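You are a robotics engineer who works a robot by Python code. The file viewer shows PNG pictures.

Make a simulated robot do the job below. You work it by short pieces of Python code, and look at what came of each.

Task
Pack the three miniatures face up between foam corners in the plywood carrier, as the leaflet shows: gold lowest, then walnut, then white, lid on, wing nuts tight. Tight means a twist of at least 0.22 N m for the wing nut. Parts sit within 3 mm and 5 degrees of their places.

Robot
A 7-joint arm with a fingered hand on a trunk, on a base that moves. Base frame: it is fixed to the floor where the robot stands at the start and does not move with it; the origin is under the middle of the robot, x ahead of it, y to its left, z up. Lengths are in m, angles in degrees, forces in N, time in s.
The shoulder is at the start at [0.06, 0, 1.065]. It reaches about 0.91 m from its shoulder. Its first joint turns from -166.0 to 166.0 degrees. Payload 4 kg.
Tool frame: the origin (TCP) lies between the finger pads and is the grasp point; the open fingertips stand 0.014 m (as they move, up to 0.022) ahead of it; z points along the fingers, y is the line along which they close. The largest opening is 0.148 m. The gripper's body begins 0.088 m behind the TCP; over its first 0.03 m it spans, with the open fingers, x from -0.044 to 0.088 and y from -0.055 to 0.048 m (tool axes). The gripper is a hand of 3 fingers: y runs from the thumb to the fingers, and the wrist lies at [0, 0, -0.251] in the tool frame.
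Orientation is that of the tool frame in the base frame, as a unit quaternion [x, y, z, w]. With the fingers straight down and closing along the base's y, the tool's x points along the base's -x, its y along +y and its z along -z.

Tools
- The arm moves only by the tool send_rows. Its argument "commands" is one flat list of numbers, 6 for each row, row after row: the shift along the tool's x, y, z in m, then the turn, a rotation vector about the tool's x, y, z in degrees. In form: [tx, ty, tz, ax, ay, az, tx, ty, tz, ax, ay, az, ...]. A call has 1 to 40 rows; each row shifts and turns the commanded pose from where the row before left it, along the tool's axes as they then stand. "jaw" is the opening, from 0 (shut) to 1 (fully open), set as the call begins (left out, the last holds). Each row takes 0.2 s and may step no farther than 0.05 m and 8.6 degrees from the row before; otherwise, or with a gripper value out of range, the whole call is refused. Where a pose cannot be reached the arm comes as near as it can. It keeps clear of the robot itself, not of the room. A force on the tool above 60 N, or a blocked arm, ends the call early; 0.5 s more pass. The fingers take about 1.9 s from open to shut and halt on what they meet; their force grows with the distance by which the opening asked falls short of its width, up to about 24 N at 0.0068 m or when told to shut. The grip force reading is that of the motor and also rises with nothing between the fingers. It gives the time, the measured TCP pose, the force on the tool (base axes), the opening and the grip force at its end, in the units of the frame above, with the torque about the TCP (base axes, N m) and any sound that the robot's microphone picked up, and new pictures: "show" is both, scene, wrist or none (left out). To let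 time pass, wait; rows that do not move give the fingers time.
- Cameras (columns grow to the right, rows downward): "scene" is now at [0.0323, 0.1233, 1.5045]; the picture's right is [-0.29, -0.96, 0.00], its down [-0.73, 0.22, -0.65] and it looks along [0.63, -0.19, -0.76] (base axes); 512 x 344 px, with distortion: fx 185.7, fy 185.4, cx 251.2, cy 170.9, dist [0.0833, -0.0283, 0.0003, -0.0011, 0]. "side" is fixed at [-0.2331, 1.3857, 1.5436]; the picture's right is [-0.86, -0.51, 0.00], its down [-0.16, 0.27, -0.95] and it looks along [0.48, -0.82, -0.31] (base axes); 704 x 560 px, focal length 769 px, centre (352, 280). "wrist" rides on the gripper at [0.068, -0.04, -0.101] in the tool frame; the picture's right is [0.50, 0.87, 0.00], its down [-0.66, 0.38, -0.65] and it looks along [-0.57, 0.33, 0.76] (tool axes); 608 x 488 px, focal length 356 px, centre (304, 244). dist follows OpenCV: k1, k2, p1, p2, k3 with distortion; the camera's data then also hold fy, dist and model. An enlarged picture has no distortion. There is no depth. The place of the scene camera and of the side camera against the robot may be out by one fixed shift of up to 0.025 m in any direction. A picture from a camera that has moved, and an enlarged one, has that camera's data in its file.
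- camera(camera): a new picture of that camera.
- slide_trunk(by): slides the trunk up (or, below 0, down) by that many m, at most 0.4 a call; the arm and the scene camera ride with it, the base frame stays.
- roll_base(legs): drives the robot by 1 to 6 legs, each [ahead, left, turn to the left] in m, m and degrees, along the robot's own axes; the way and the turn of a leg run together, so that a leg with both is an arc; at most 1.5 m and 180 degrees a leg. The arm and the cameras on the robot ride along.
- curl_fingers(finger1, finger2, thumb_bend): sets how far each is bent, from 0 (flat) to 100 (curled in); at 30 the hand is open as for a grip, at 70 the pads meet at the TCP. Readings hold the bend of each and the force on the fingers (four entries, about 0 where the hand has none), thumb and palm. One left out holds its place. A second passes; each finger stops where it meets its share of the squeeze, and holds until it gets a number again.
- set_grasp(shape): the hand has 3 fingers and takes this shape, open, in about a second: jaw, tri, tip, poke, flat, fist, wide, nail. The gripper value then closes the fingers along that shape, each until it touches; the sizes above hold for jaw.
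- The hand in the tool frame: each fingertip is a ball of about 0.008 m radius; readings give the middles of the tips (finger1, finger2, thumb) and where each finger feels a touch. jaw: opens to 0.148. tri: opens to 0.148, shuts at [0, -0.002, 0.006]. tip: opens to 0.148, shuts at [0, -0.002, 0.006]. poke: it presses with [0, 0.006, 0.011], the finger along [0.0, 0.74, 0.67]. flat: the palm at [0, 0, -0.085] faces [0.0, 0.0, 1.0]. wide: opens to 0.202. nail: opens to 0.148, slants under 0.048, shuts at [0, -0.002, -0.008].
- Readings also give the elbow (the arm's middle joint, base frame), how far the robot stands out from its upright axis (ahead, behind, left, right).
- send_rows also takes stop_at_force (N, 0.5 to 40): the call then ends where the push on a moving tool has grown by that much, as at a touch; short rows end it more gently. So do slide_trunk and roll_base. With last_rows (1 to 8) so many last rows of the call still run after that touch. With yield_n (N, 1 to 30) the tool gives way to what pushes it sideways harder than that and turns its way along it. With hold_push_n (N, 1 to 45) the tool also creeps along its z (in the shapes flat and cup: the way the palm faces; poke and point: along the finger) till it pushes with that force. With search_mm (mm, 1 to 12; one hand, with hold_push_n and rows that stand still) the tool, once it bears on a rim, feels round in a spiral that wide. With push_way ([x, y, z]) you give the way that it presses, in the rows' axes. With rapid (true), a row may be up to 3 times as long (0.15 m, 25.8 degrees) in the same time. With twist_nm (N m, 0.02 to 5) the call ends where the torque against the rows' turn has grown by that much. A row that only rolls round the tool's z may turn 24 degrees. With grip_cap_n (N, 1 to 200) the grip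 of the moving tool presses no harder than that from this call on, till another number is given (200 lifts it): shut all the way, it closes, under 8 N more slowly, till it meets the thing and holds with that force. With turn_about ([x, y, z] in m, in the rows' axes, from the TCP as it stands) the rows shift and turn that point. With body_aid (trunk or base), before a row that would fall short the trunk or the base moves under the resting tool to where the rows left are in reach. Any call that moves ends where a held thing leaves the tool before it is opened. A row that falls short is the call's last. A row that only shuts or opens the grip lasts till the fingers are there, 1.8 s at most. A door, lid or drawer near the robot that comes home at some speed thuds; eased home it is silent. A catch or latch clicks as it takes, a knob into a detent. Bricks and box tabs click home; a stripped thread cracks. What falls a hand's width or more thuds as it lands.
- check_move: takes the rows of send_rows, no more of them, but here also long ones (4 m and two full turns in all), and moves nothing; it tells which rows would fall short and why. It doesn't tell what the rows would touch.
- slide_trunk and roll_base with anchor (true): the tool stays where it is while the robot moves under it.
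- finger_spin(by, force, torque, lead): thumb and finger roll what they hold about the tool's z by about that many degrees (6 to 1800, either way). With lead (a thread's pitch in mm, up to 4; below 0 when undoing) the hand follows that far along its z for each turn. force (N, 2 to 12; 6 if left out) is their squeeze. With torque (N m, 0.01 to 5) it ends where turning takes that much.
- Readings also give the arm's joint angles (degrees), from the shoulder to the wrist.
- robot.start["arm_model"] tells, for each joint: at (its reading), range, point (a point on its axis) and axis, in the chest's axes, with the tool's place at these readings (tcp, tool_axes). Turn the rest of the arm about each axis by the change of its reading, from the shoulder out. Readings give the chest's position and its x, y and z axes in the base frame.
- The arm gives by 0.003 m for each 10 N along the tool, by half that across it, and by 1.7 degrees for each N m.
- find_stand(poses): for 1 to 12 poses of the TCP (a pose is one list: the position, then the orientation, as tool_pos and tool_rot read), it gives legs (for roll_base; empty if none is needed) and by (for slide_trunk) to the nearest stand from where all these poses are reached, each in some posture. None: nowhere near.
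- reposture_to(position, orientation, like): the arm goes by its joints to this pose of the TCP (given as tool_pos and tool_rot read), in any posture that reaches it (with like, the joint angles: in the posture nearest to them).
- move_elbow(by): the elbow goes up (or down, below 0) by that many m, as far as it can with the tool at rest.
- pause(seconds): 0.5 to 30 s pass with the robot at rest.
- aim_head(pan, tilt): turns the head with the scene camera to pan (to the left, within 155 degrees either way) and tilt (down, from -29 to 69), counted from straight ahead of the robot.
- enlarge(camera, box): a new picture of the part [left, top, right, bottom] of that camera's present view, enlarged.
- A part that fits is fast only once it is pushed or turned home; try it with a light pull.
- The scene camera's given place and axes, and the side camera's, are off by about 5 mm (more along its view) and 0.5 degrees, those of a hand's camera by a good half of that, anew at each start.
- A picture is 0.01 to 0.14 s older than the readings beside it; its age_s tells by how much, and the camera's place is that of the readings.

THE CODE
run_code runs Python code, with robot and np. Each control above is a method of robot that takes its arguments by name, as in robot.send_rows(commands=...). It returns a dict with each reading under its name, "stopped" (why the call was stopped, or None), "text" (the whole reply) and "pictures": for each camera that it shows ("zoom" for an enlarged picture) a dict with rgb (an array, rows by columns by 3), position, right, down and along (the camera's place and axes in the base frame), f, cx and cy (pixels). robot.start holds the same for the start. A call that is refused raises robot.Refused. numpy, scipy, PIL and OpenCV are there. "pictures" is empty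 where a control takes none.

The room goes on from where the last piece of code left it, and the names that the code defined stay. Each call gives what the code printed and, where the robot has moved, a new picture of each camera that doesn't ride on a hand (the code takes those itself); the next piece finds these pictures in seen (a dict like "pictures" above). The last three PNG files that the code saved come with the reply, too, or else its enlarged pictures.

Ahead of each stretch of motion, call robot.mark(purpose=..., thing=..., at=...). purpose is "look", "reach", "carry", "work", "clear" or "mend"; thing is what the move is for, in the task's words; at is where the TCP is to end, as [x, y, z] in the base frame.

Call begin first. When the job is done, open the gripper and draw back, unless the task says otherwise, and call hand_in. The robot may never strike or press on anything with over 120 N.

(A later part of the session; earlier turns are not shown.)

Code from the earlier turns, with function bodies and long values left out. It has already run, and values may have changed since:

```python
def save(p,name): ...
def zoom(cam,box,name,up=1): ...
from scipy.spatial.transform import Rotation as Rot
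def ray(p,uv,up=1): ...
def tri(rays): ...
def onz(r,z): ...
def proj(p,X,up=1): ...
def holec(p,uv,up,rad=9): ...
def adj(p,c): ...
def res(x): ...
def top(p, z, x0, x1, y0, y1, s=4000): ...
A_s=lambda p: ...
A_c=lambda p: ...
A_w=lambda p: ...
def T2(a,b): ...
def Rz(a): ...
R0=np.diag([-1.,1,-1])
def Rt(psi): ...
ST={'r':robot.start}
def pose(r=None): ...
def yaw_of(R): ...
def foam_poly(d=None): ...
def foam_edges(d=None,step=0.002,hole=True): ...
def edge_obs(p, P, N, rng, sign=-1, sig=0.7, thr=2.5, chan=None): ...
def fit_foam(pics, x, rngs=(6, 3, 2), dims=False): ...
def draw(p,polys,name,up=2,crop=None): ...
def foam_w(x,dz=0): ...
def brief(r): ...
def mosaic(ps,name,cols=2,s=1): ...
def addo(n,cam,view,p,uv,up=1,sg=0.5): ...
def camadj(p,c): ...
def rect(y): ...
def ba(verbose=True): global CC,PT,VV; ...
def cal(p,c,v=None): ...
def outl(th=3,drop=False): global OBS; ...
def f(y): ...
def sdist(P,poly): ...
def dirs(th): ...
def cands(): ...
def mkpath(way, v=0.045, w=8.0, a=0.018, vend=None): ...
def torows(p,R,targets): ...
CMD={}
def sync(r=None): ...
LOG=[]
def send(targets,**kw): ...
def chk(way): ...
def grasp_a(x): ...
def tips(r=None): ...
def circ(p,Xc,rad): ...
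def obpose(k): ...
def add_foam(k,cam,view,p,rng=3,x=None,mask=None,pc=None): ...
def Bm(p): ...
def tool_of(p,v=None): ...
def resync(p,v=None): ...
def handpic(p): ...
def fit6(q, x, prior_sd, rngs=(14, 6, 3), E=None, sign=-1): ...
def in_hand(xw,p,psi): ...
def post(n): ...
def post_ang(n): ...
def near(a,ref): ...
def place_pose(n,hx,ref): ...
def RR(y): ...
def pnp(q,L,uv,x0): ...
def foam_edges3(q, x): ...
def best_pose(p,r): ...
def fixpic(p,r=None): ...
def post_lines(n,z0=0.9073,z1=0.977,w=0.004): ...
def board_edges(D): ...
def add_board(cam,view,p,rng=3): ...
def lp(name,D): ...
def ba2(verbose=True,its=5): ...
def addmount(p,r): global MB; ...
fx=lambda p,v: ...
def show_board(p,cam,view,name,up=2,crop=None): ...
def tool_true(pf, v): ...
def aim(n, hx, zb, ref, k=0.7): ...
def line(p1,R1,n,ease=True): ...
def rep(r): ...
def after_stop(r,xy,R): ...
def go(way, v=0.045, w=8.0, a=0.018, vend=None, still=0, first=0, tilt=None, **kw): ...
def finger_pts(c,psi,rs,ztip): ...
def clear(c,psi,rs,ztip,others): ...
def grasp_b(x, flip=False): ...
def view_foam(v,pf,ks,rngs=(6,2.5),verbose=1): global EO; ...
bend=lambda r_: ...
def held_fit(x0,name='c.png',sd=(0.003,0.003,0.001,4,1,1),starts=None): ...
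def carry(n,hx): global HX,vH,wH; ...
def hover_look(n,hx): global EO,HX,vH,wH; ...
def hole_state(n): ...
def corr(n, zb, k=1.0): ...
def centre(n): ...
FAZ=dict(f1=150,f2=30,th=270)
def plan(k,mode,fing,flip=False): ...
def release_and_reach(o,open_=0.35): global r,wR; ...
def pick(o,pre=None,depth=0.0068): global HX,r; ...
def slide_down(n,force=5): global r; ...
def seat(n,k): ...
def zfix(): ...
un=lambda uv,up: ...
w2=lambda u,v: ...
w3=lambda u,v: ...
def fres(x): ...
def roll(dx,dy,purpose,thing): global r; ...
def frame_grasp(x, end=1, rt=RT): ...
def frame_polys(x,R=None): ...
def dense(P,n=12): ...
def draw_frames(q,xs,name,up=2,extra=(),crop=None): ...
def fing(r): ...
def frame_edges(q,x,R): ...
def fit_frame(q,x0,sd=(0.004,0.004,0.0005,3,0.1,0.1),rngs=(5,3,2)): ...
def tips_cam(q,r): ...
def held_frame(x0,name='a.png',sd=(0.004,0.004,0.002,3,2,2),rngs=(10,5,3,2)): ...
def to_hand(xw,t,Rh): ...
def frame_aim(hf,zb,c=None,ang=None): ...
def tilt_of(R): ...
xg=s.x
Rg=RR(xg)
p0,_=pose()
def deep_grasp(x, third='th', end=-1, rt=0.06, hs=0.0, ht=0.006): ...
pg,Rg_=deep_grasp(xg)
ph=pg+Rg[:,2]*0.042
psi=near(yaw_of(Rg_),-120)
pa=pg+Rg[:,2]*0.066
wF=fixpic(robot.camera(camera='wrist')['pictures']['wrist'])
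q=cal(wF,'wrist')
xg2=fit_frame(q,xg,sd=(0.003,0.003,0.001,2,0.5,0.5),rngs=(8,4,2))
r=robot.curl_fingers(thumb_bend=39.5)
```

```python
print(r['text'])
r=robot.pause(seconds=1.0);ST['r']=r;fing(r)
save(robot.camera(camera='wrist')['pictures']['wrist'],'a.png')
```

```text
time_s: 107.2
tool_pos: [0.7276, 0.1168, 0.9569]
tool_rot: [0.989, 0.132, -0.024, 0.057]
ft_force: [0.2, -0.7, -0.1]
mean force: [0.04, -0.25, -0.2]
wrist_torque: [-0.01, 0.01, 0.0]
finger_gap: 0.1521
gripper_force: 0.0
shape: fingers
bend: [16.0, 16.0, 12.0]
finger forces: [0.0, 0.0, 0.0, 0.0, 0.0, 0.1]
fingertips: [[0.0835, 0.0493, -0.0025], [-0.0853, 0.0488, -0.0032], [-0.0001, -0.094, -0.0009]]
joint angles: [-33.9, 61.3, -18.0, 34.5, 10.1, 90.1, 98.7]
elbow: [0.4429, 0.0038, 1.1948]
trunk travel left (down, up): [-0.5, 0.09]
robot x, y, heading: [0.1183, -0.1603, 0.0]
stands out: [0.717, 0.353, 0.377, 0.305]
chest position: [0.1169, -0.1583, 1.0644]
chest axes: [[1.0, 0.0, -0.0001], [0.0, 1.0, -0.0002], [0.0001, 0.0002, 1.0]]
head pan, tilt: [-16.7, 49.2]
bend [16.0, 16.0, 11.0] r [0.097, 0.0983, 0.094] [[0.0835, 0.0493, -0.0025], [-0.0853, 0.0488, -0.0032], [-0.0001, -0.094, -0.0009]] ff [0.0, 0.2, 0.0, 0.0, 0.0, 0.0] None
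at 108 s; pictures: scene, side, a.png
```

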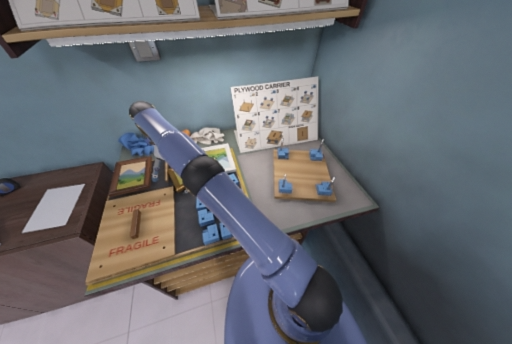

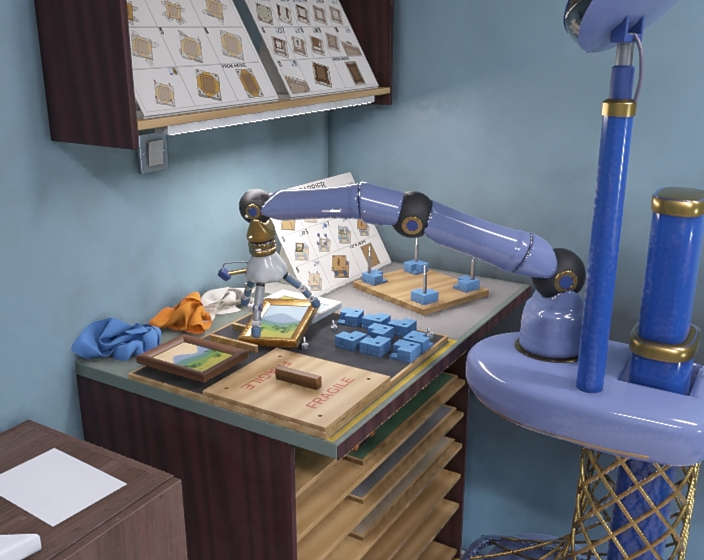

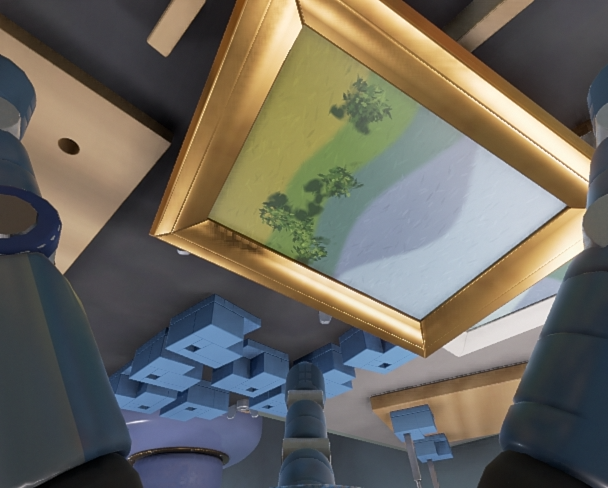

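```python
def deep_grasp(x,third='f2',end=1,rt=0.046,hs=0.001,ht=0.006):
    Rf=RR(np.r_[x,0,0][:6]);base=Rz((0 if end==1 else 180)-FAZ[third])
    dl=np.array([end,0,0.]);al=np.arctan2(ht-hs+0.0045,rt+0.0455)
    Rl=Rot.from_rotvec(np.cross(dl,[0,0,1.])*al).as_matrix()@base
    tl=dl*0.0965+[0,0,ht]-Rl@Rz(FAZ[third])@[rt,0,-0.006]
    return x[:3]+Rf@tl,Rf@Rl@R0
xg=(xg+xg2)/2;Rg=RR(xg)
pg,Rg_=deep_grasp(xg);psi=near(yaw_of(Rg_),-120);print(pg,psi,Rg_[:,2])
for az_,r_,z_ in ((150,0.100,-0.004),(270,0.100,-0.004),(30,0.051,0.006),(150,0.091,0.0015),(270,0.091,0.0015)):
    P=pg+Rg_@R0@Rz(az_)@[r_,0,-z_];print(P,(P-xg[:3])@Rg)
ph=pg+Rg[:,2]*0.036
robot.mark(purpose='mend',thing='gold miniature',at=[float(v) for v in pg])
r=go([(*(pg+Rg[:,2]*0.05),psi,0.01),(*ph,psi)],tilt=tilt_of(Rg_),vend=0.006,w=7)
r=robot.curl_fingers(finger1=14,finger2=46.5,thumb_bend=14);ST['r']=r;fing(r)
r=robot.pause(seconds=0.5);ST['r']=r;fing(r);rep(r)
wF=fixpic(robot.camera(camera='wrist')['pictures']['wrist']);q=cal(wF,'wrist')
xg2=fit_frame(q,xg,sd=(0.003,0.003,0.001,2,0.5,0.5),rngs=(8,4,2));print(xg)
draw_frames(q,[(xg2,RR(xg2))],'a.png',1.5)
```

```text
[0.7506 0.0273 0.9342] -105.07575231860315 [ 0.0207 -0.3011 -0.9534]
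[0.8206 0.0971 0.9179] [-0.      0.0866  0.006 ]
[0.6537 0.0517 0.9286] [-0.     -0.0866  0.006 ]
[ 0.7645 -0.0212  0.9436] [0.1015 0.     0.0065]
[0.8144 0.0892 0.9145] [0.005  0.0788 0.001 ]
[0.6626 0.0479 0.9242] [ 0.005  -0.0788  0.001 ]
t 111.3 stop None p [0.7519 0.0334 0.9693] err [ 1.  -1.3 -0.2] rot [-0.03 -0.18  0.22] F [0.3, 0.1, 0.6] T [-0.03, -0.01, 0.03] gap 0.1522 ff [0.1, 0.0, 0.0, 0.1, 0.0, 0.1]
bend [14.0, 36.0, 9.0] r [0.1007, 0.07, 0.0995] [[0.087, 0.0508, -0.0047], [-0.0604, 0.0354, 0.0079], [-0.0004, -0.0995, -0.0055]] ff [0.0, 0.1, 0.0, 0.0, 0.1, 0.0] None
bend [14.0, 40.0, 11.0] r [0.1007, 0.0628, 0.0995] [[0.087, 0.0508, -0.0047], [-0.054, 0.032, 0.0077], [-0.0004, -0.0995, -0.0055]] ff [0.0, 0.0, 0.0, 0.1, 0.1, 0.1] None
t 113.1 stop None p [0.7519 0.0337 0.9696] err [ 1.  -1.   0.1] rot [ 0.04 -0.27  0.23] F [0.1, 0.0, 0.1] T [0.03, 0.05, 0.02] gap 0.1586 ff [0.0, 0.0, 0.0, 0.1, 0.1, 0.1]
frame [0.7377 0.0727 0.9175] [-74.5  -12.13   0.36] 94 / 128 0.23
[  0.7371   0.0731   0.9174 -74.4355 -11.8206   0.4136]
at 113 s; pictures: scene, side, a.png
```

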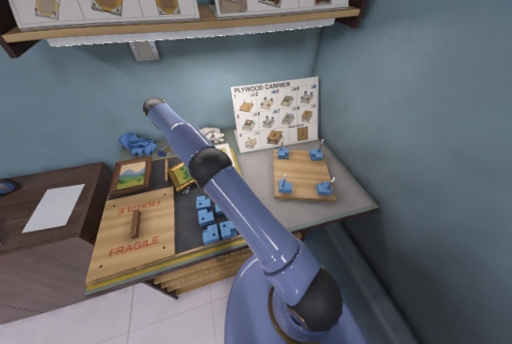

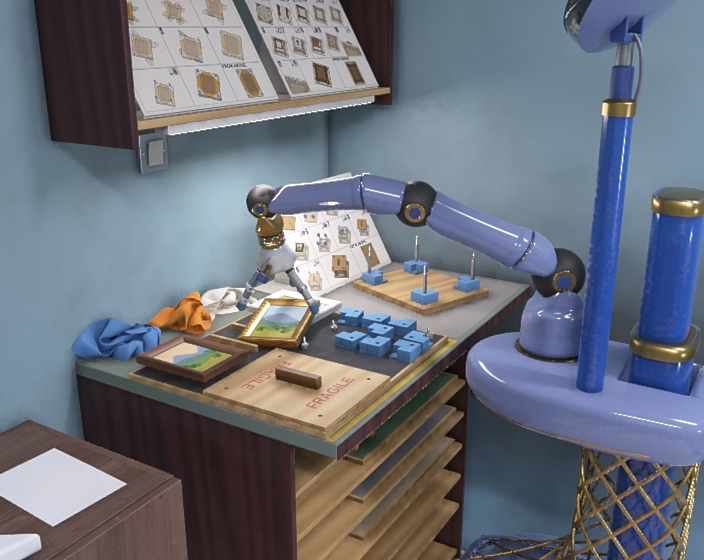

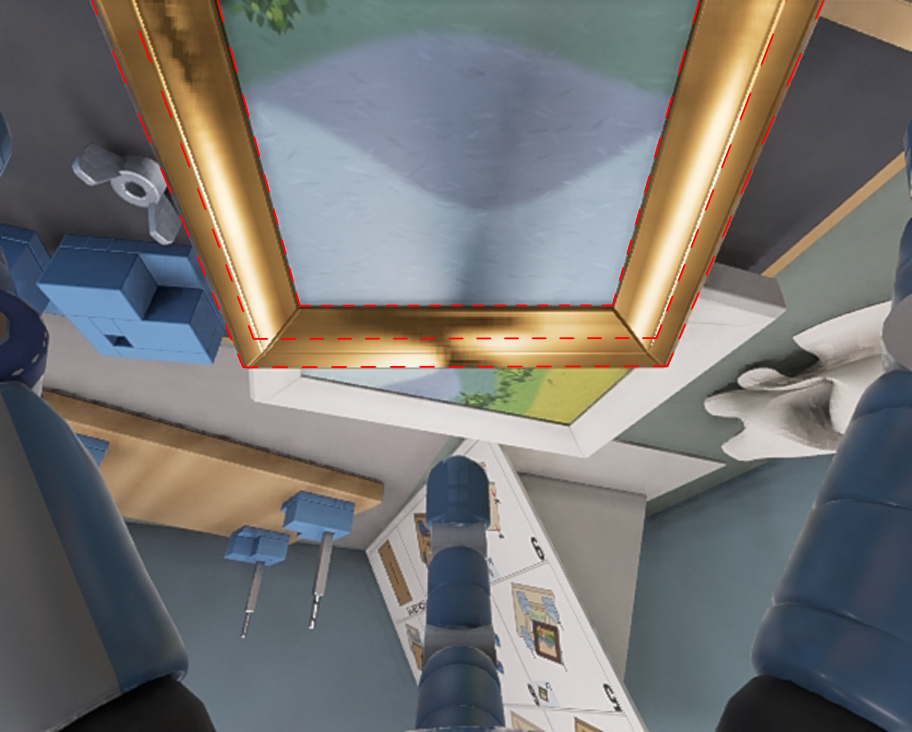

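```python
xg=xg2.copy();xg[2]=0.9174;Rg=RR(xg);pg,Rg_=deep_grasp(xg,rt=0.044)
t,T=tips_cam(q,r);err=t-CMD['p'];print(err)
p1=pg-0.7*err;tg=line(CMD['p']+(p1-CMD['p'])*0.0+((p1+Rg[:,2]*0.024)-CMD['p']),Rg_,2,False)
tg+=[(p1+Rg[:,2]*h,Rg_) for h in (0.019,0.014,0.009,0.0045,0.0015,0)]
r=robot.send_rows(commands=torows(CMD['p'],CMD['R'],tg),stop_at_force=3);ST['r']=r;print(r['stopped'])
if r['stopped']: sync(r)
else: CMD['p']=p1;CMD['R']=Rg_;CMD['y']=yaw_of(Rg_)
rep(r);fing(r)
wF=fixpic(robot.camera(camera='wrist')['pictures']['wrist']);q=cal(wF,'wrist')
xg2=fit_frame(q,xg,sd=(0.003,0.003,0.001,2,0.5,0.5),rngs=(8,4,2));t,T=tips_cam(q,r);print((T-xg2[:3])@RR(xg2))
sf2=zoom('side',[215,255,350,365],'b.png',1.3)
```

```text
[ 0.001  -0.0007  0.0005]
None
t 115.1 stop None p [0.7511 0.0232 0.9351] err [ 0.1 -2.4  0.4] rot [ 0.47 -0.17  0.28] F [-0.2, 0.2, 1.1] T [0.0, -0.03, -0.02] gap 0.1587 ff [0.1, 0.1, 0.0, 0.0, 0.0, 0.0]
bend [14.0, 46.0, 14.0] r [0.1007, 0.0535, 0.0995] [[0.087, 0.0508, -0.0047], [-0.0461, 0.0271, 0.006], [-0.0004, -0.0995, -0.0055]] ff [0.1, 0.1, 0.0, 0.0, 0.0, 0.0] None
frame [0.7377 0.0731 0.9171] [-74.24 -12.38   0.56] 81 / 128 0.41
[[ 0.0038  0.0866  0.008 ]
 [ 0.1076 -0.0007  0.0063]
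 [ 0.004  -0.0873  0.0073]]
at 115 s; pictures: scene, side, b.png
```

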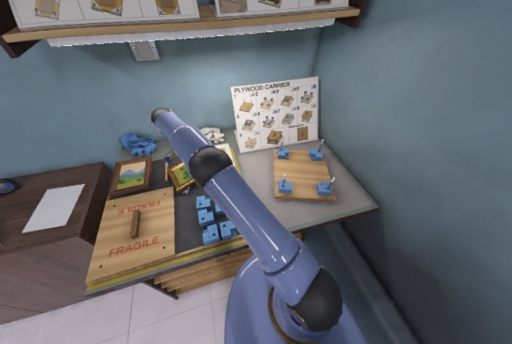

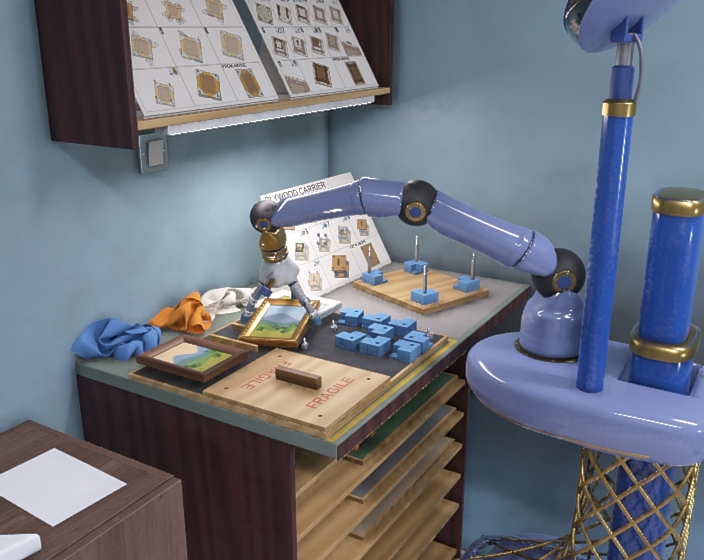

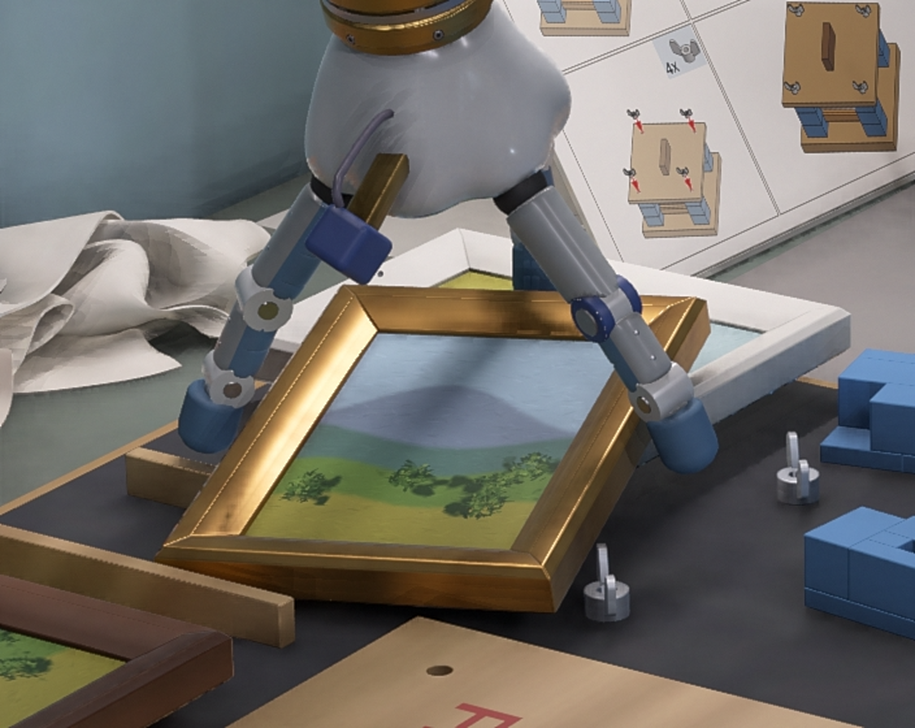

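```python
r=robot.curl_fingers(finger1=27,thumb_bend=23.5,finger2=52);ST['r']=r;fing(r)
r=robot.pause(seconds=1.0);ST['r']=r;fing(r);rep(r)
p,R=pose();x0=to_hand(xg2,p,R@R0);print(x0);HF=held_frame(x0)
print((np.array(r['fingertips'])@R0-HF[:3])@RR(HF))
```

```text
bend [23.0, 51.0, 24.0] r [0.0905, 0.0424, 0.0937] [[0.0778, 0.0462, 0.002], [-0.0368, 0.0211, 0.0054], [-0.0005, -0.0937, -0.0001]] ff [5.2, 4.6, 0.1, 0.0, 5.1, 0.0] [[0.0721, 0.0392, -0.0097], [-0.0326, 0.0183, 0.006], [0.0031, -0.0831, -0.0094]]
bend [23.0, 51.0, 26.0] r [0.0905, 0.0424, 0.0937] [[0.0778, 0.0462, 0.002], [-0.0368, 0.0211, 0.0054], [-0.0005, -0.0937, -0.0001]] ff [5.1, 4.6, 0.0, 0.0, 4.9, 0.1] [[0.0719, 0.0387, -0.0101], [-0.0323, 0.0177, 0.0062], [0.0019, -0.0835, -0.0093]]
t 117.3 stop None p [0.7503 0.0239 0.937 ] err [-0.7 -1.7  2.3] rot [0.2  0.17 0.06] F [1.2, -0.3, 2.8] T [0.18, 0.15, -0.06] gap 0.1444 ff [5.1, 4.6, 0.0, 0.0, 4.9, 0.1]
[-0.0481 -0.0254 -0.0037 30.1793 -2.9668  4.8029]
frame in hand [-48.4 -29.1  -3.8] [30.62 -0.73  3.44] 94 / 127 0.31
[[ 0.0129  0.0798  0.001 ]
 [ 0.0988 -0.0002  0.0042]
 [ 0.0089 -0.0804  0.006 ]]
at 117 s; pictures: scene, side, a.png
```

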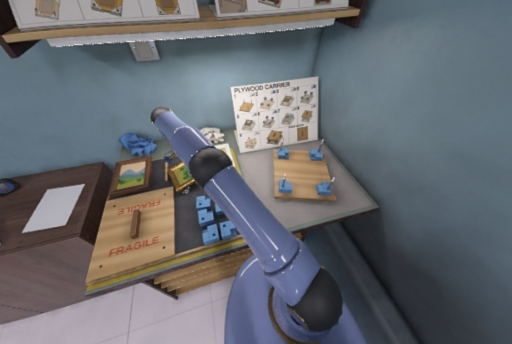

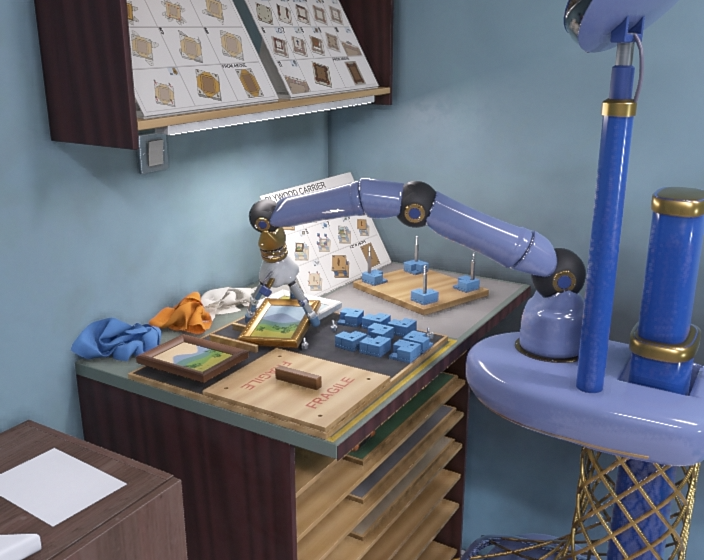

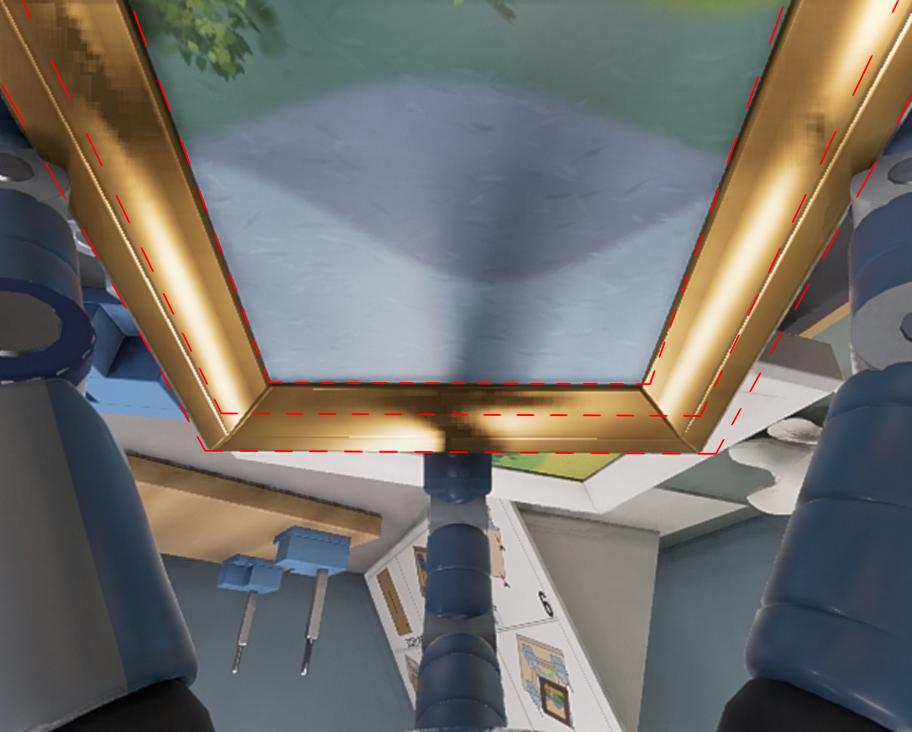

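```python
r=robot.curl_fingers(thumb_bend=26);ST['r']=r;fing(r);rep(r)
def held_frame(x0,name='a.png',sd=(0.004,0.004,0.002,3,2,2),N=14,p=None):
    p=p or robot.camera(camera='wrist')['pictures']['wrist'];q=handpic(p);best=None;rs=np.random.RandomState(1);x0=np.array(x0,float)
    E=frame_edges(q,x0,RR(x0))
    for k in range(N):
        x1=x0+(rs.randn(6)*[0.0012,0.0012,0.001,0.5,0.8,0.8] if k else 0);o=fit6(q,x1,sd,(6,3,2) if k%2==0 else (10,5,3,2),E,sign=0);sc=o[1]-40*o[2]
        if best is None or sc>best[0]: best=(sc,o)
    o=best[1];x=o[0];print('frame in hand',np.round(x[:3]*1000,1),np.round(x[3:],2),o[1],'/',len(E),round(o[2],2))
    if name: draw_frames(q,[(x,RR(x))],name,1.5)
    return x
HF=held_frame(x0);print((np.array(r['fingertips'])@R0-HF[:3])@RR(HF))
```

```text
bend [23.0, 51.0, 25.0] r [0.091, 0.0434, 0.0921] [[0.0777, 0.0473, 0.0016], [-0.0373, 0.0222, 0.0059], [0.0003, -0.0921, 0.002]] ff [5.6, 4.5, 0.0, 0.0, 6.4, 0.1] [[0.0721, 0.0395, -0.0097], [-0.0317, 0.0193, 0.0062], [0.0029, -0.0819, -0.0093]]
t 118.2 stop None p [0.7502 0.0241 0.9371] err [-0.8 -1.5  2.4] rot [0.28 0.26 0.21] F [0.7, -0.9, 3.8] T [0.13, 0.25, -0.04] gap 0.1442 ff [5.6, 4.5, 0.0, 0.0, 6.4, 0.1]
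frame in hand [-44.2 -25.3  -4. ] [29.72 -2.33  5.5 ] 102 / 127 0.18
[[ 0.0067  0.0797  0.0021]
 [ 0.094   0.0009  0.0078]
 [ 0.0048 -0.0797  0.0035]]
at 118 s; pictures: scene, side, a.png
```

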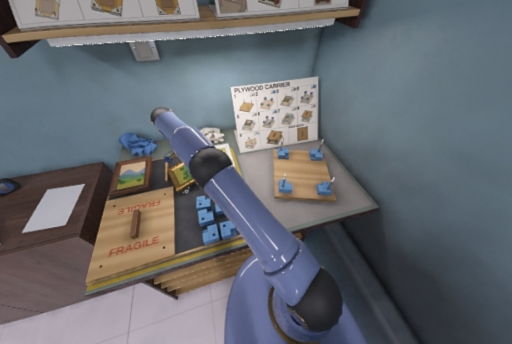

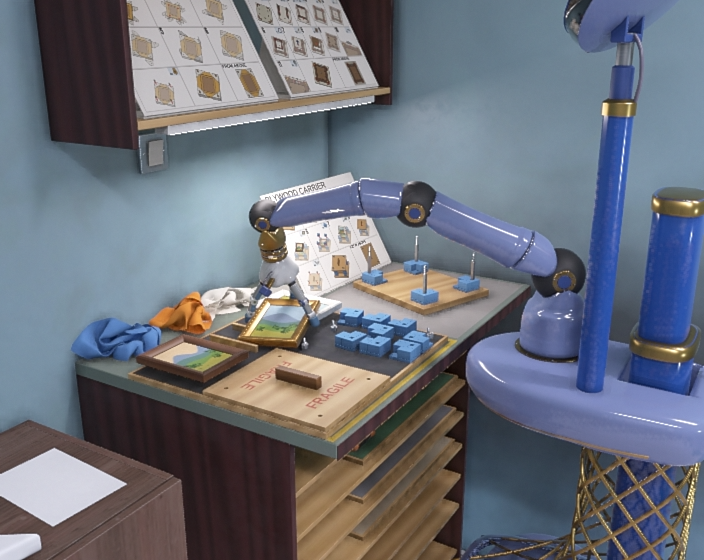

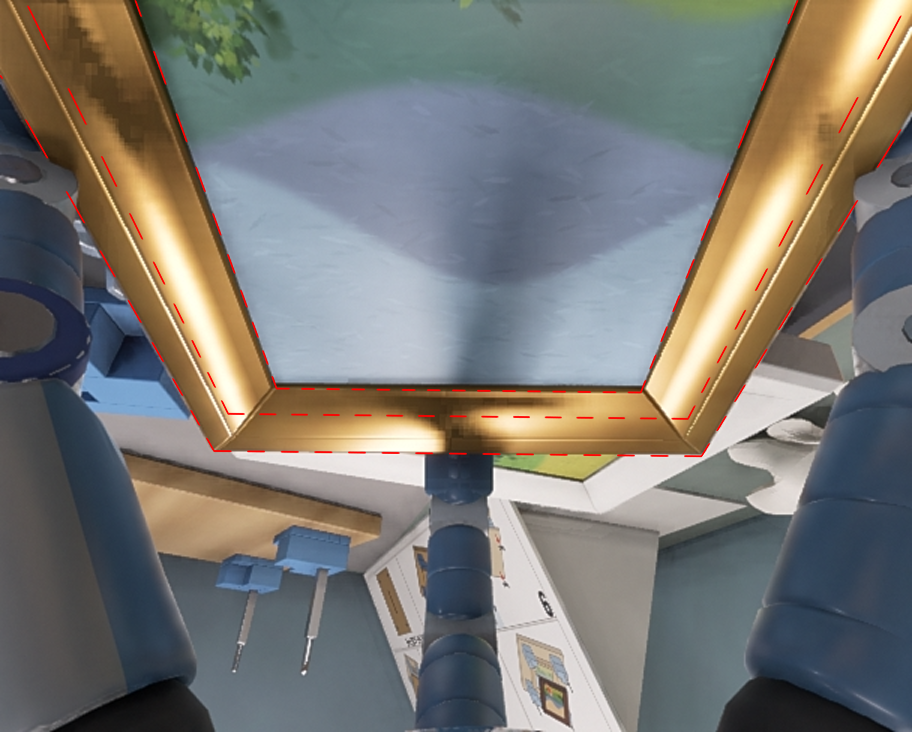

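```python
p0=CMD['p'].copy();Rc=CMD['R']
robot.mark(purpose='carry',thing='gold miniature',at=[0.654,-0.406,0.915])
r=send([(p0+np.array([0,0.1,1])*z,Rc) for z in (0.003,0.008,0.014,0.018)]);rep(r);fing(r)
pa_=robot.camera(camera='wrist')['pictures']['wrist']
r=robot.pause(seconds=1.0);ST['r']=r;rep(r);fing(r)
pb_=robot.camera(camera='wrist')['pictures']['wrist']
H1=held_frame(HF,None,p=pa_,N=8);H2=held_frame(H1,'a.png',p=pb_,N=8)
sf2=zoom('side',[215,245,350,355],'b.png',1.3)
```

```text
t 119.5 stop None p [0.7514 0.0265 0.9516] err [ 0.4 -0.9 -1.1] rot [ 0.07 -0.2   0.28] F [1.1, 0.2, 0.2] T [0.04, 0.03, 0.0] gap 0.1375 ff [1.5, 0.1, 0.0, 0.0, 0.9, 0.1]
bend [27.0, 52.0, 31.0] r [0.0847, 0.0423, 0.0898] [[0.0731, 0.0427, 0.0042], [-0.0359, 0.0223, 0.0045], [-0.0006, -0.0898, 0.0022]] ff [1.5, 0.1, 0.0, 0.0, 0.9, 0.1] [[0.0705, 0.0372, 0.0061], None, [0.0029, -0.0844, 0.0063]]
t 120.5 stop None p [0.7512 0.0265 0.9518] err [ 0.2 -0.9 -0.9] rot [ 0.14 -0.14  0.18] F [1.1, 1.6, 1.5] T [0.05, 0.09, -0.07] gap 0.1367 ff [2.1, 0.0, 0.0, 0.0, 1.8, 0.0]
bend [27.0, 52.0, 31.0] r [0.0842, 0.0416, 0.0893] [[0.0727, 0.0424, 0.0048], [-0.0361, 0.0207, 0.0056], [0.0005, -0.0893, 0.003]] ff [2.1, 0.0, 0.0, 0.0, 1.8, 0.0] [[0.0712, 0.0376, 0.0062], None, [0.0027, -0.0856, 0.0071]]
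frame in hand [-41.2 -20.2  -4.5] [28.14 -3.02  5.85] 60 / 130 0.29
frame in hand [-44.  -19.4  -3.1] [28.47 -2.59  5.51] 68 / 135 0.17
at 120 s; pictures: scene, side, a.png, b.png
```

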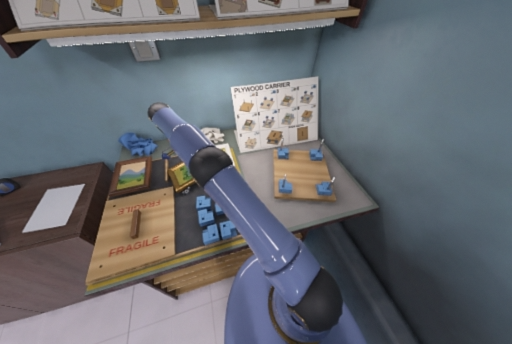

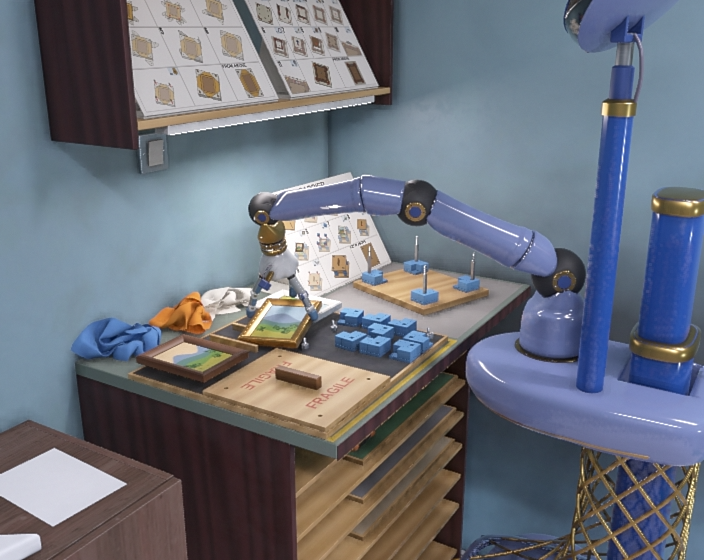

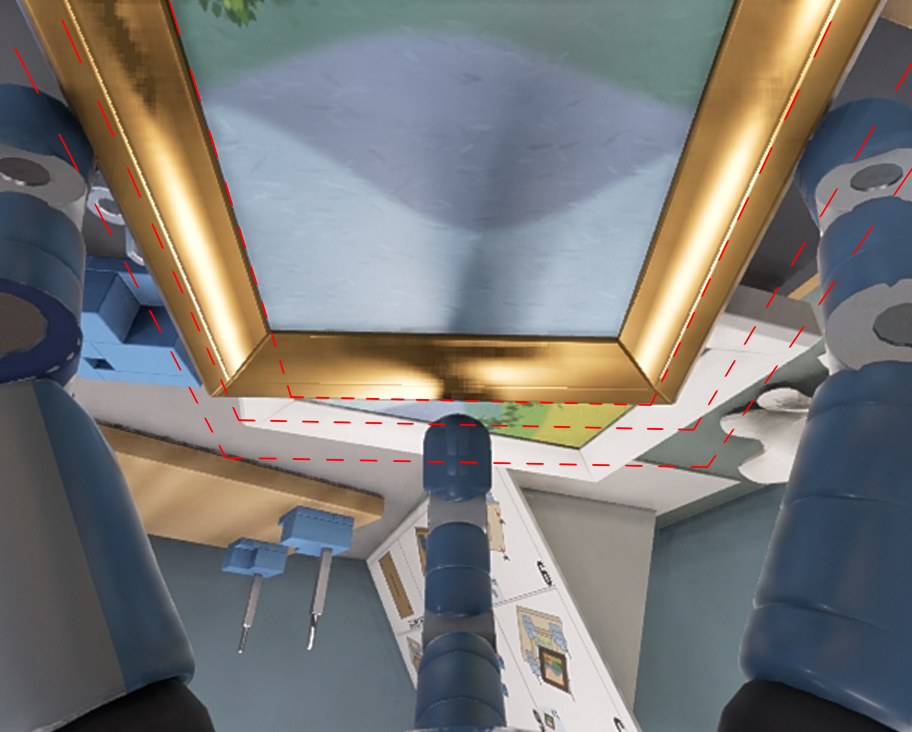

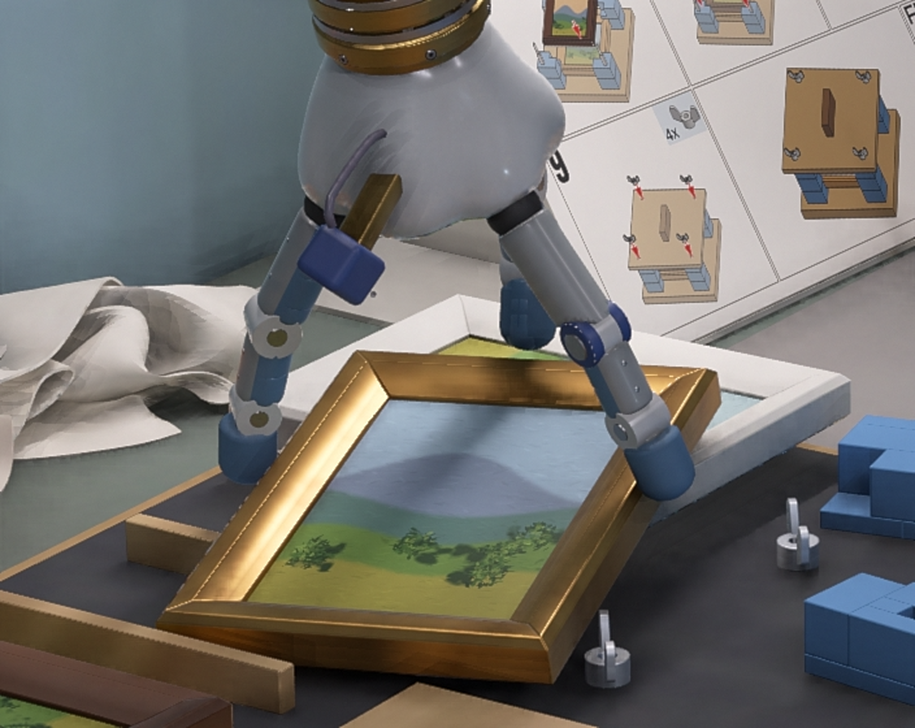

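```python
robot.mark(purpose='mend',thing='gold miniature',at=[0.748,0.035,0.942])
r=robot.curl_fingers(finger1=17.5,thumb_bend=17.5);ST['r']=r;fing(r);rep(r)
def world_frame(x0,name='a.png',sd=(0.003,0.003,0.001,2,0.5,0.5),N=12):
    global wF,q
    wF=fixpic(robot.camera(camera='wrist')['pictures']['wrist']);q=cal(wF,'wrist');x0=np.r_[x0,0,0][:6];best=None;rs=np.random.RandomState(1);E=frame_edges(q,x0,RR(x0))
    for k in range(N):
        x1=x0+(rs.randn(6)*[0.0015,0.0015,0.0003,0.6,0.2,0.2] if k else 0);o=fit6(q,x1,sd,(6,3,2) if k%2==0 else (10,5,3,2),E,sign=0);sc=o[1]-40*o[2]
        if best is None or sc>best[0]: best=(sc,o)
    o=best[1];x=o[0];print('frame',x[:3],np.round(x[3:],2),o[1],'/',len(E),round(o[2],2))
    if name: draw_frames(q,[(x,RR(x))],name,1.5)
    return x
xg=world_frame(xg);t,T=tips_cam(q,r);print((T-xg[:3])@RR(xg))
for c,l in LOG[6:12]: print(l['time_s'],l['finger forces'],l['fingertips'],l.get('touch'))
```

```text
bend [17.0, 52.0, 27.0] r [0.0963, 0.0416, 0.0972] [[0.0834, 0.0482, -0.0026], [-0.0361, 0.0207, 0.0056], [0.0, -0.0972, -0.0026]] ff [0.0, 0.0, 0.1, 0.1, 0.1, 0.1] None
t 121.7 stop None p [0.7513 0.0262 0.9515] err [ 0.3 -1.2 -1.2] rot [ 0.09 -0.04  0.26] F [0.0, 0.6, 0.1] T [0.01, 0.01, -0.04] gap 0.1532 ff [0.0, 0.0, 0.1, 0.1, 0.1, 0.1]
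frame [0.7344 0.0733 0.9164] [-76.13 -12.46   0.5 ] 98 / 128 0.24
[[ 0.0056  0.0853  0.023 ]
 [ 0.0983  0.0047  0.0233]
 [ 0.0104 -0.0822  0.0219]]
23.6 [0.0, 0.0, 0.1, 0.0, 0.0, 0.0] [[0.0366, 0.0209, 0.0059], [-0.0363, 0.0206, 0.006], [0.0001, -0.043, 0.0063]] None
24.6 [0.0, 0.1, 0.0, 0.0, 0.0, 0.0] [[0.0366, 0.0209, 0.0059], [-0.0363, 0.0206, 0.006], [0.0001, -0.043, 0.0063]] None
30.8 [2.7, 2.6, 0.1, 0.0, 2.1, 0.0] [[0.0315, 0.0179, 0.0065], [-0.0304, 0.0203, 0.0063], [-0.0005, -0.0215, 0.0049]] [[0.0248, 0.0181, 0.006], [-0.0246, 0.0196, 0.0059], [0.0, -0.0159, 0.0062]]
31.8 [2.6, 2.8, 0.0, 0.0, 2.2, 0.1] [[0.0315, 0.0179, 0.0065], [-0.0304, 0.0203, 0.0063], [-0.0005, -0.0215, 0.0049]] [[0.0252, 0.0177, 0.0061], [-0.0244, 0.0193, 0.0059], [-0.0005, -0.0159, 0.0048]]
37.3 [0.1, 0.3, 0.0, 0.0, 0.0, 0.0] [[0.0337, 0.0196, 0.0062], [-0.0327, 0.0191, 0.0062], [0.0002, -0.0236, 0.0051]] None
42.4 [0.0, 0.0, 0.0, 0.0, 0.1, 0.0] [[0.0369, 0.0213, 0.0055], [-0.037, 0.021, 0.0065], [-0.0001, -0.0422, 0.0064]] None
at 122 s; pictures: scene, side, a.png
```

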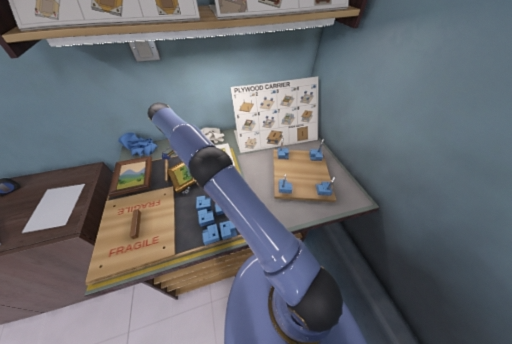

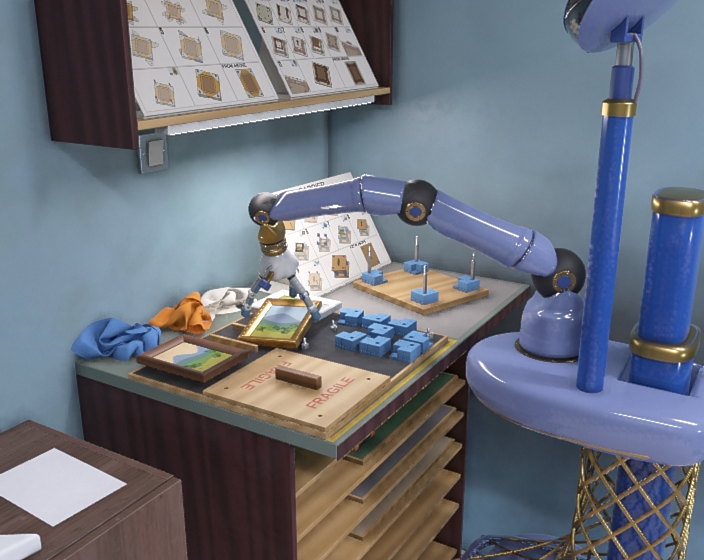

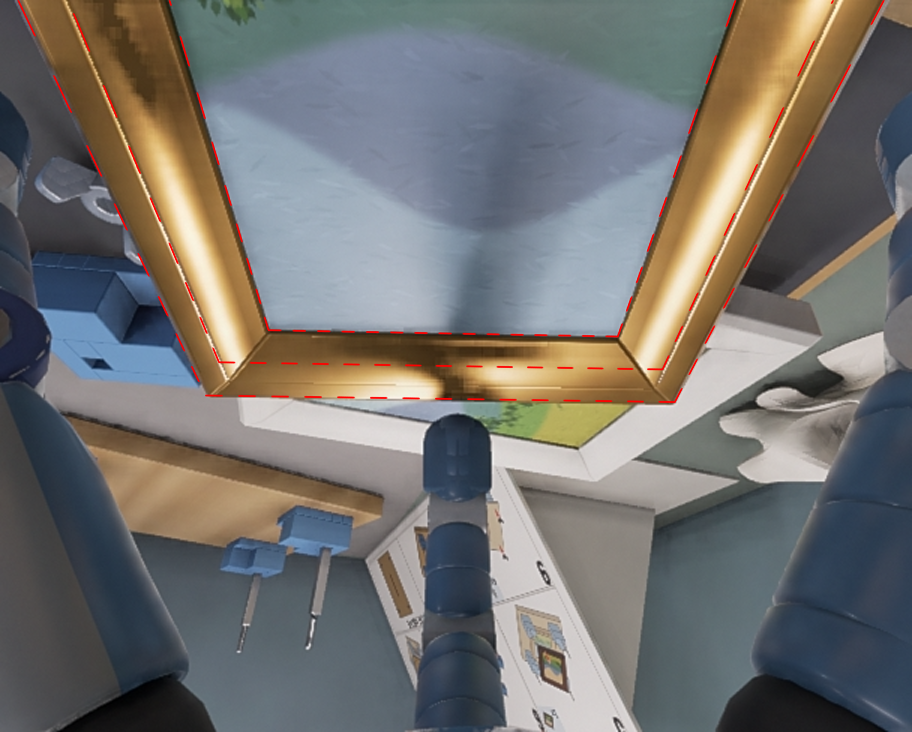

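```python
def pinch_grasp(x,third='f2',end=1,xp=0.008,hs=0.0075,ht=0.0275):
    Rf=RR(np.r_[x,0,0][:6]);base=Rz((0 if end==1 else 180)-FAZ[third]);dl=np.array([end,0,0.])
    dx=0.0845-xp;D=np.hypot(dx,ht-hs);al=np.arctan2(ht-hs,dx)+np.arcsin(0.003/D);rt=np.sqrt(D*D-0.003**2)-0.044
    Rl=Rot.from_rotvec(np.cross(dl,[0,0,1.])*al).as_matrix()@base
    tl=dl*0.0845+[0,0,ht]-Rl@Rz(FAZ[third])@[rt,0,-0.006]
    return x[:3]+Rf@tl,Rf@Rl@R0,rt
xg[2]=0.9168;xg[4]=-12.1;Rg=RR(xg);pg,Rg_,rt=pinch_grasp(xg);print(pg,yaw_of(Rg_),Rg_[:,2],rt,bend(rt))
for az_,r_,z_ in ((150,0.0965,-0.0026),(270,0.0965,-0.0026),(30,0.0416,0.006),(150,0.088,0.003),(270,0.088,0.003)):
    P=pg+Rg_@R0@Rz(az_)@[r_,0,-z_];print(P,(P-xg[:3])@Rg)
err=t-CMD['p'];p1=pg-0.7*err
tg=line(p1+Rg[:,2]*0.004,Rg_,4)+[(p1+Rg[:,2]*0.0015,Rg_),(p1,Rg_)]
print(robot.check_move(commands=torows(CMD['p'],CMD['R'],tg))['text'])
r=send(tg,grip_cap_n=200);rep(r)
xg=world_frame(xg);t,T=tips_cam(q,r);print((T-xg[:3])@RR(xg))
sf2=zoom('side',[205,245,340,355],'b.png',1.3)
```

```text
[0.7464 0.0314 0.9493] -108.43419602976095 [ 0.0613 -0.4755 -0.8776] 0.03501423922306664 55.39770852807209
[0.8162 0.093  0.9237] [0.0023 0.0836 0.0116]
[0.6539 0.054  0.9335] [ 0.0023 -0.0836  0.0116]
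[ 0.7565 -0.0068  0.9638] [0.0908 0.     0.0294]
[0.8104 0.085  0.9213] [0.008  0.0762 0.0075]
[0.6624 0.0495 0.9302] [ 0.008  -0.0762  0.0075]
every row is in reach
fingertips at the last pose, as now bent (base frame): [[0.816, 0.093, 0.924], [0.757, -0.007, 0.964], [0.653, 0.054, 0.933]]
t 123.3 stop None p [0.7457 0.0312 0.9494] err [-0.4 -1.1 -0.4] rot [ 0.18 -0.06  0.38] F [-0.6, -0.1, -0.2] T [-0.02, 0.01, -0.02] gap 0.1522 ff [0.0, 0.0, 0.1, 0.0, 0.0, 0.0]
frame [0.7353 0.0722 0.9183] [-76.1  -11.69   0.25] 101 / 131 0.2
[[ 0.0005  0.0821  0.0109]
 [ 0.0891 -0.0009  0.0296]
 [ 0.0017 -0.0845  0.0105]]
at 123 s; pictures: scene, side, a.png, b.png
```

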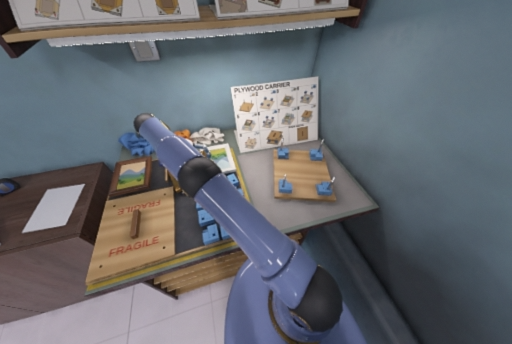

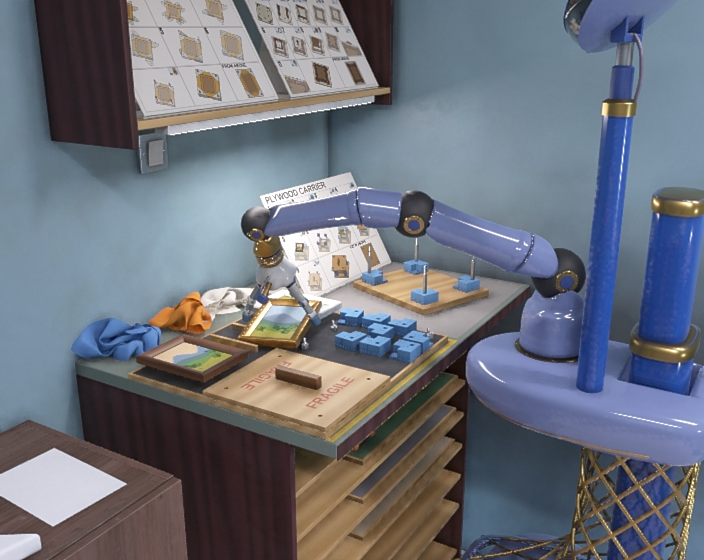

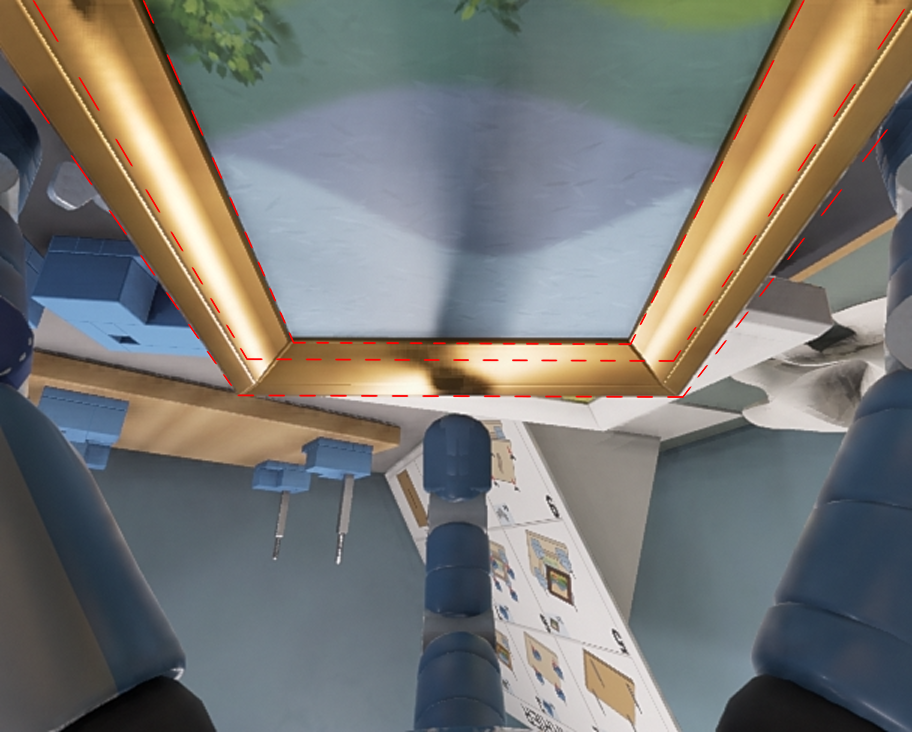

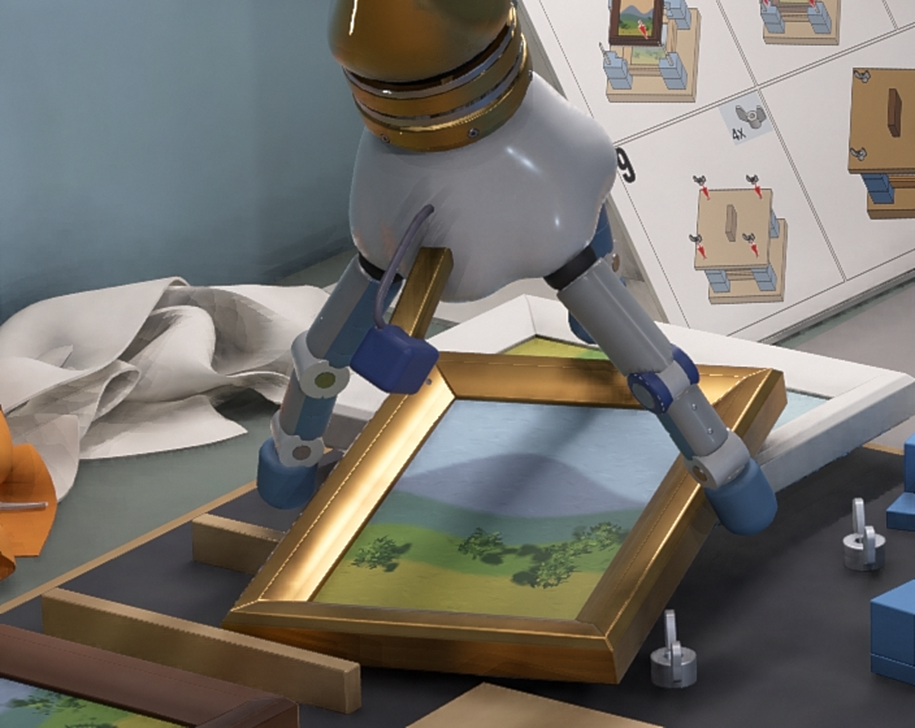

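```python
r=robot.curl_fingers(finger1=34,thumb_bend=26.5,finger2=55);ST['r']=r;fing(r)
r=robot.pause(seconds=0.5);ST['r']=r;fing(r);rep(r)
xg[2]=0.9168;xg[4]=-12.1
p,R=pose();x0=to_hand(xg,p,R@R0);print(x0);HF=held_frame(x0,N=20);print((np.array(r['fingertips'])@R0-HF[:3])@RR(HF))
```

```text
bend [26.0, 55.0, 30.0] r [0.087, 0.0354, 0.0899] [[0.0747, 0.0446, 0.0038], [-0.0305, 0.0179, 0.0057], [0.0002, -0.0899, 0.0032]] ff [7.1, 0.1, 0.0, 0.0, 6.7, 0.0] [[0.0712, 0.0386, -0.0021], None, [0.0034, -0.0831, -0.0005]]
bend [27.0, 55.0, 30.0] r [0.087, 0.0354, 0.0908] [[0.0747, 0.0446, 0.0038], [-0.0305, 0.0179, 0.0057], [0.0003, -0.0908, 0.0029]] ff [6.9, 0.0, 0.1, 0.0, 6.6, 0.1] [[0.0697, 0.0385, -0.0024], None, [0.0033, -0.0841, -0.0006]]
t 125.0 stop None p [0.7445 0.0321 0.9521] err [-1.6 -0.2  2.3] rot [0.47 0.13 0.27] F [1.6, 2.7, 3.4] T [0.13, 0.18, -0.1] gap 0.1392 ff [6.9, 0.0, 0.1, 0.0, 6.6, 0.1]
[-0.0472 -0.024  -0.0118 29.6995 -7.9835 14.2061]
frame in hand [-42.4 -25.6 -12.1] [28.36 -6.94 14.65] 110 / 132 0.21
[[ 0.0026  0.0772  0.0082]
 [ 0.0797  0.0039  0.0297]
 [ 0.0031 -0.0772  0.0116]]
at 125 s; pictures: scene, side, a.png
```

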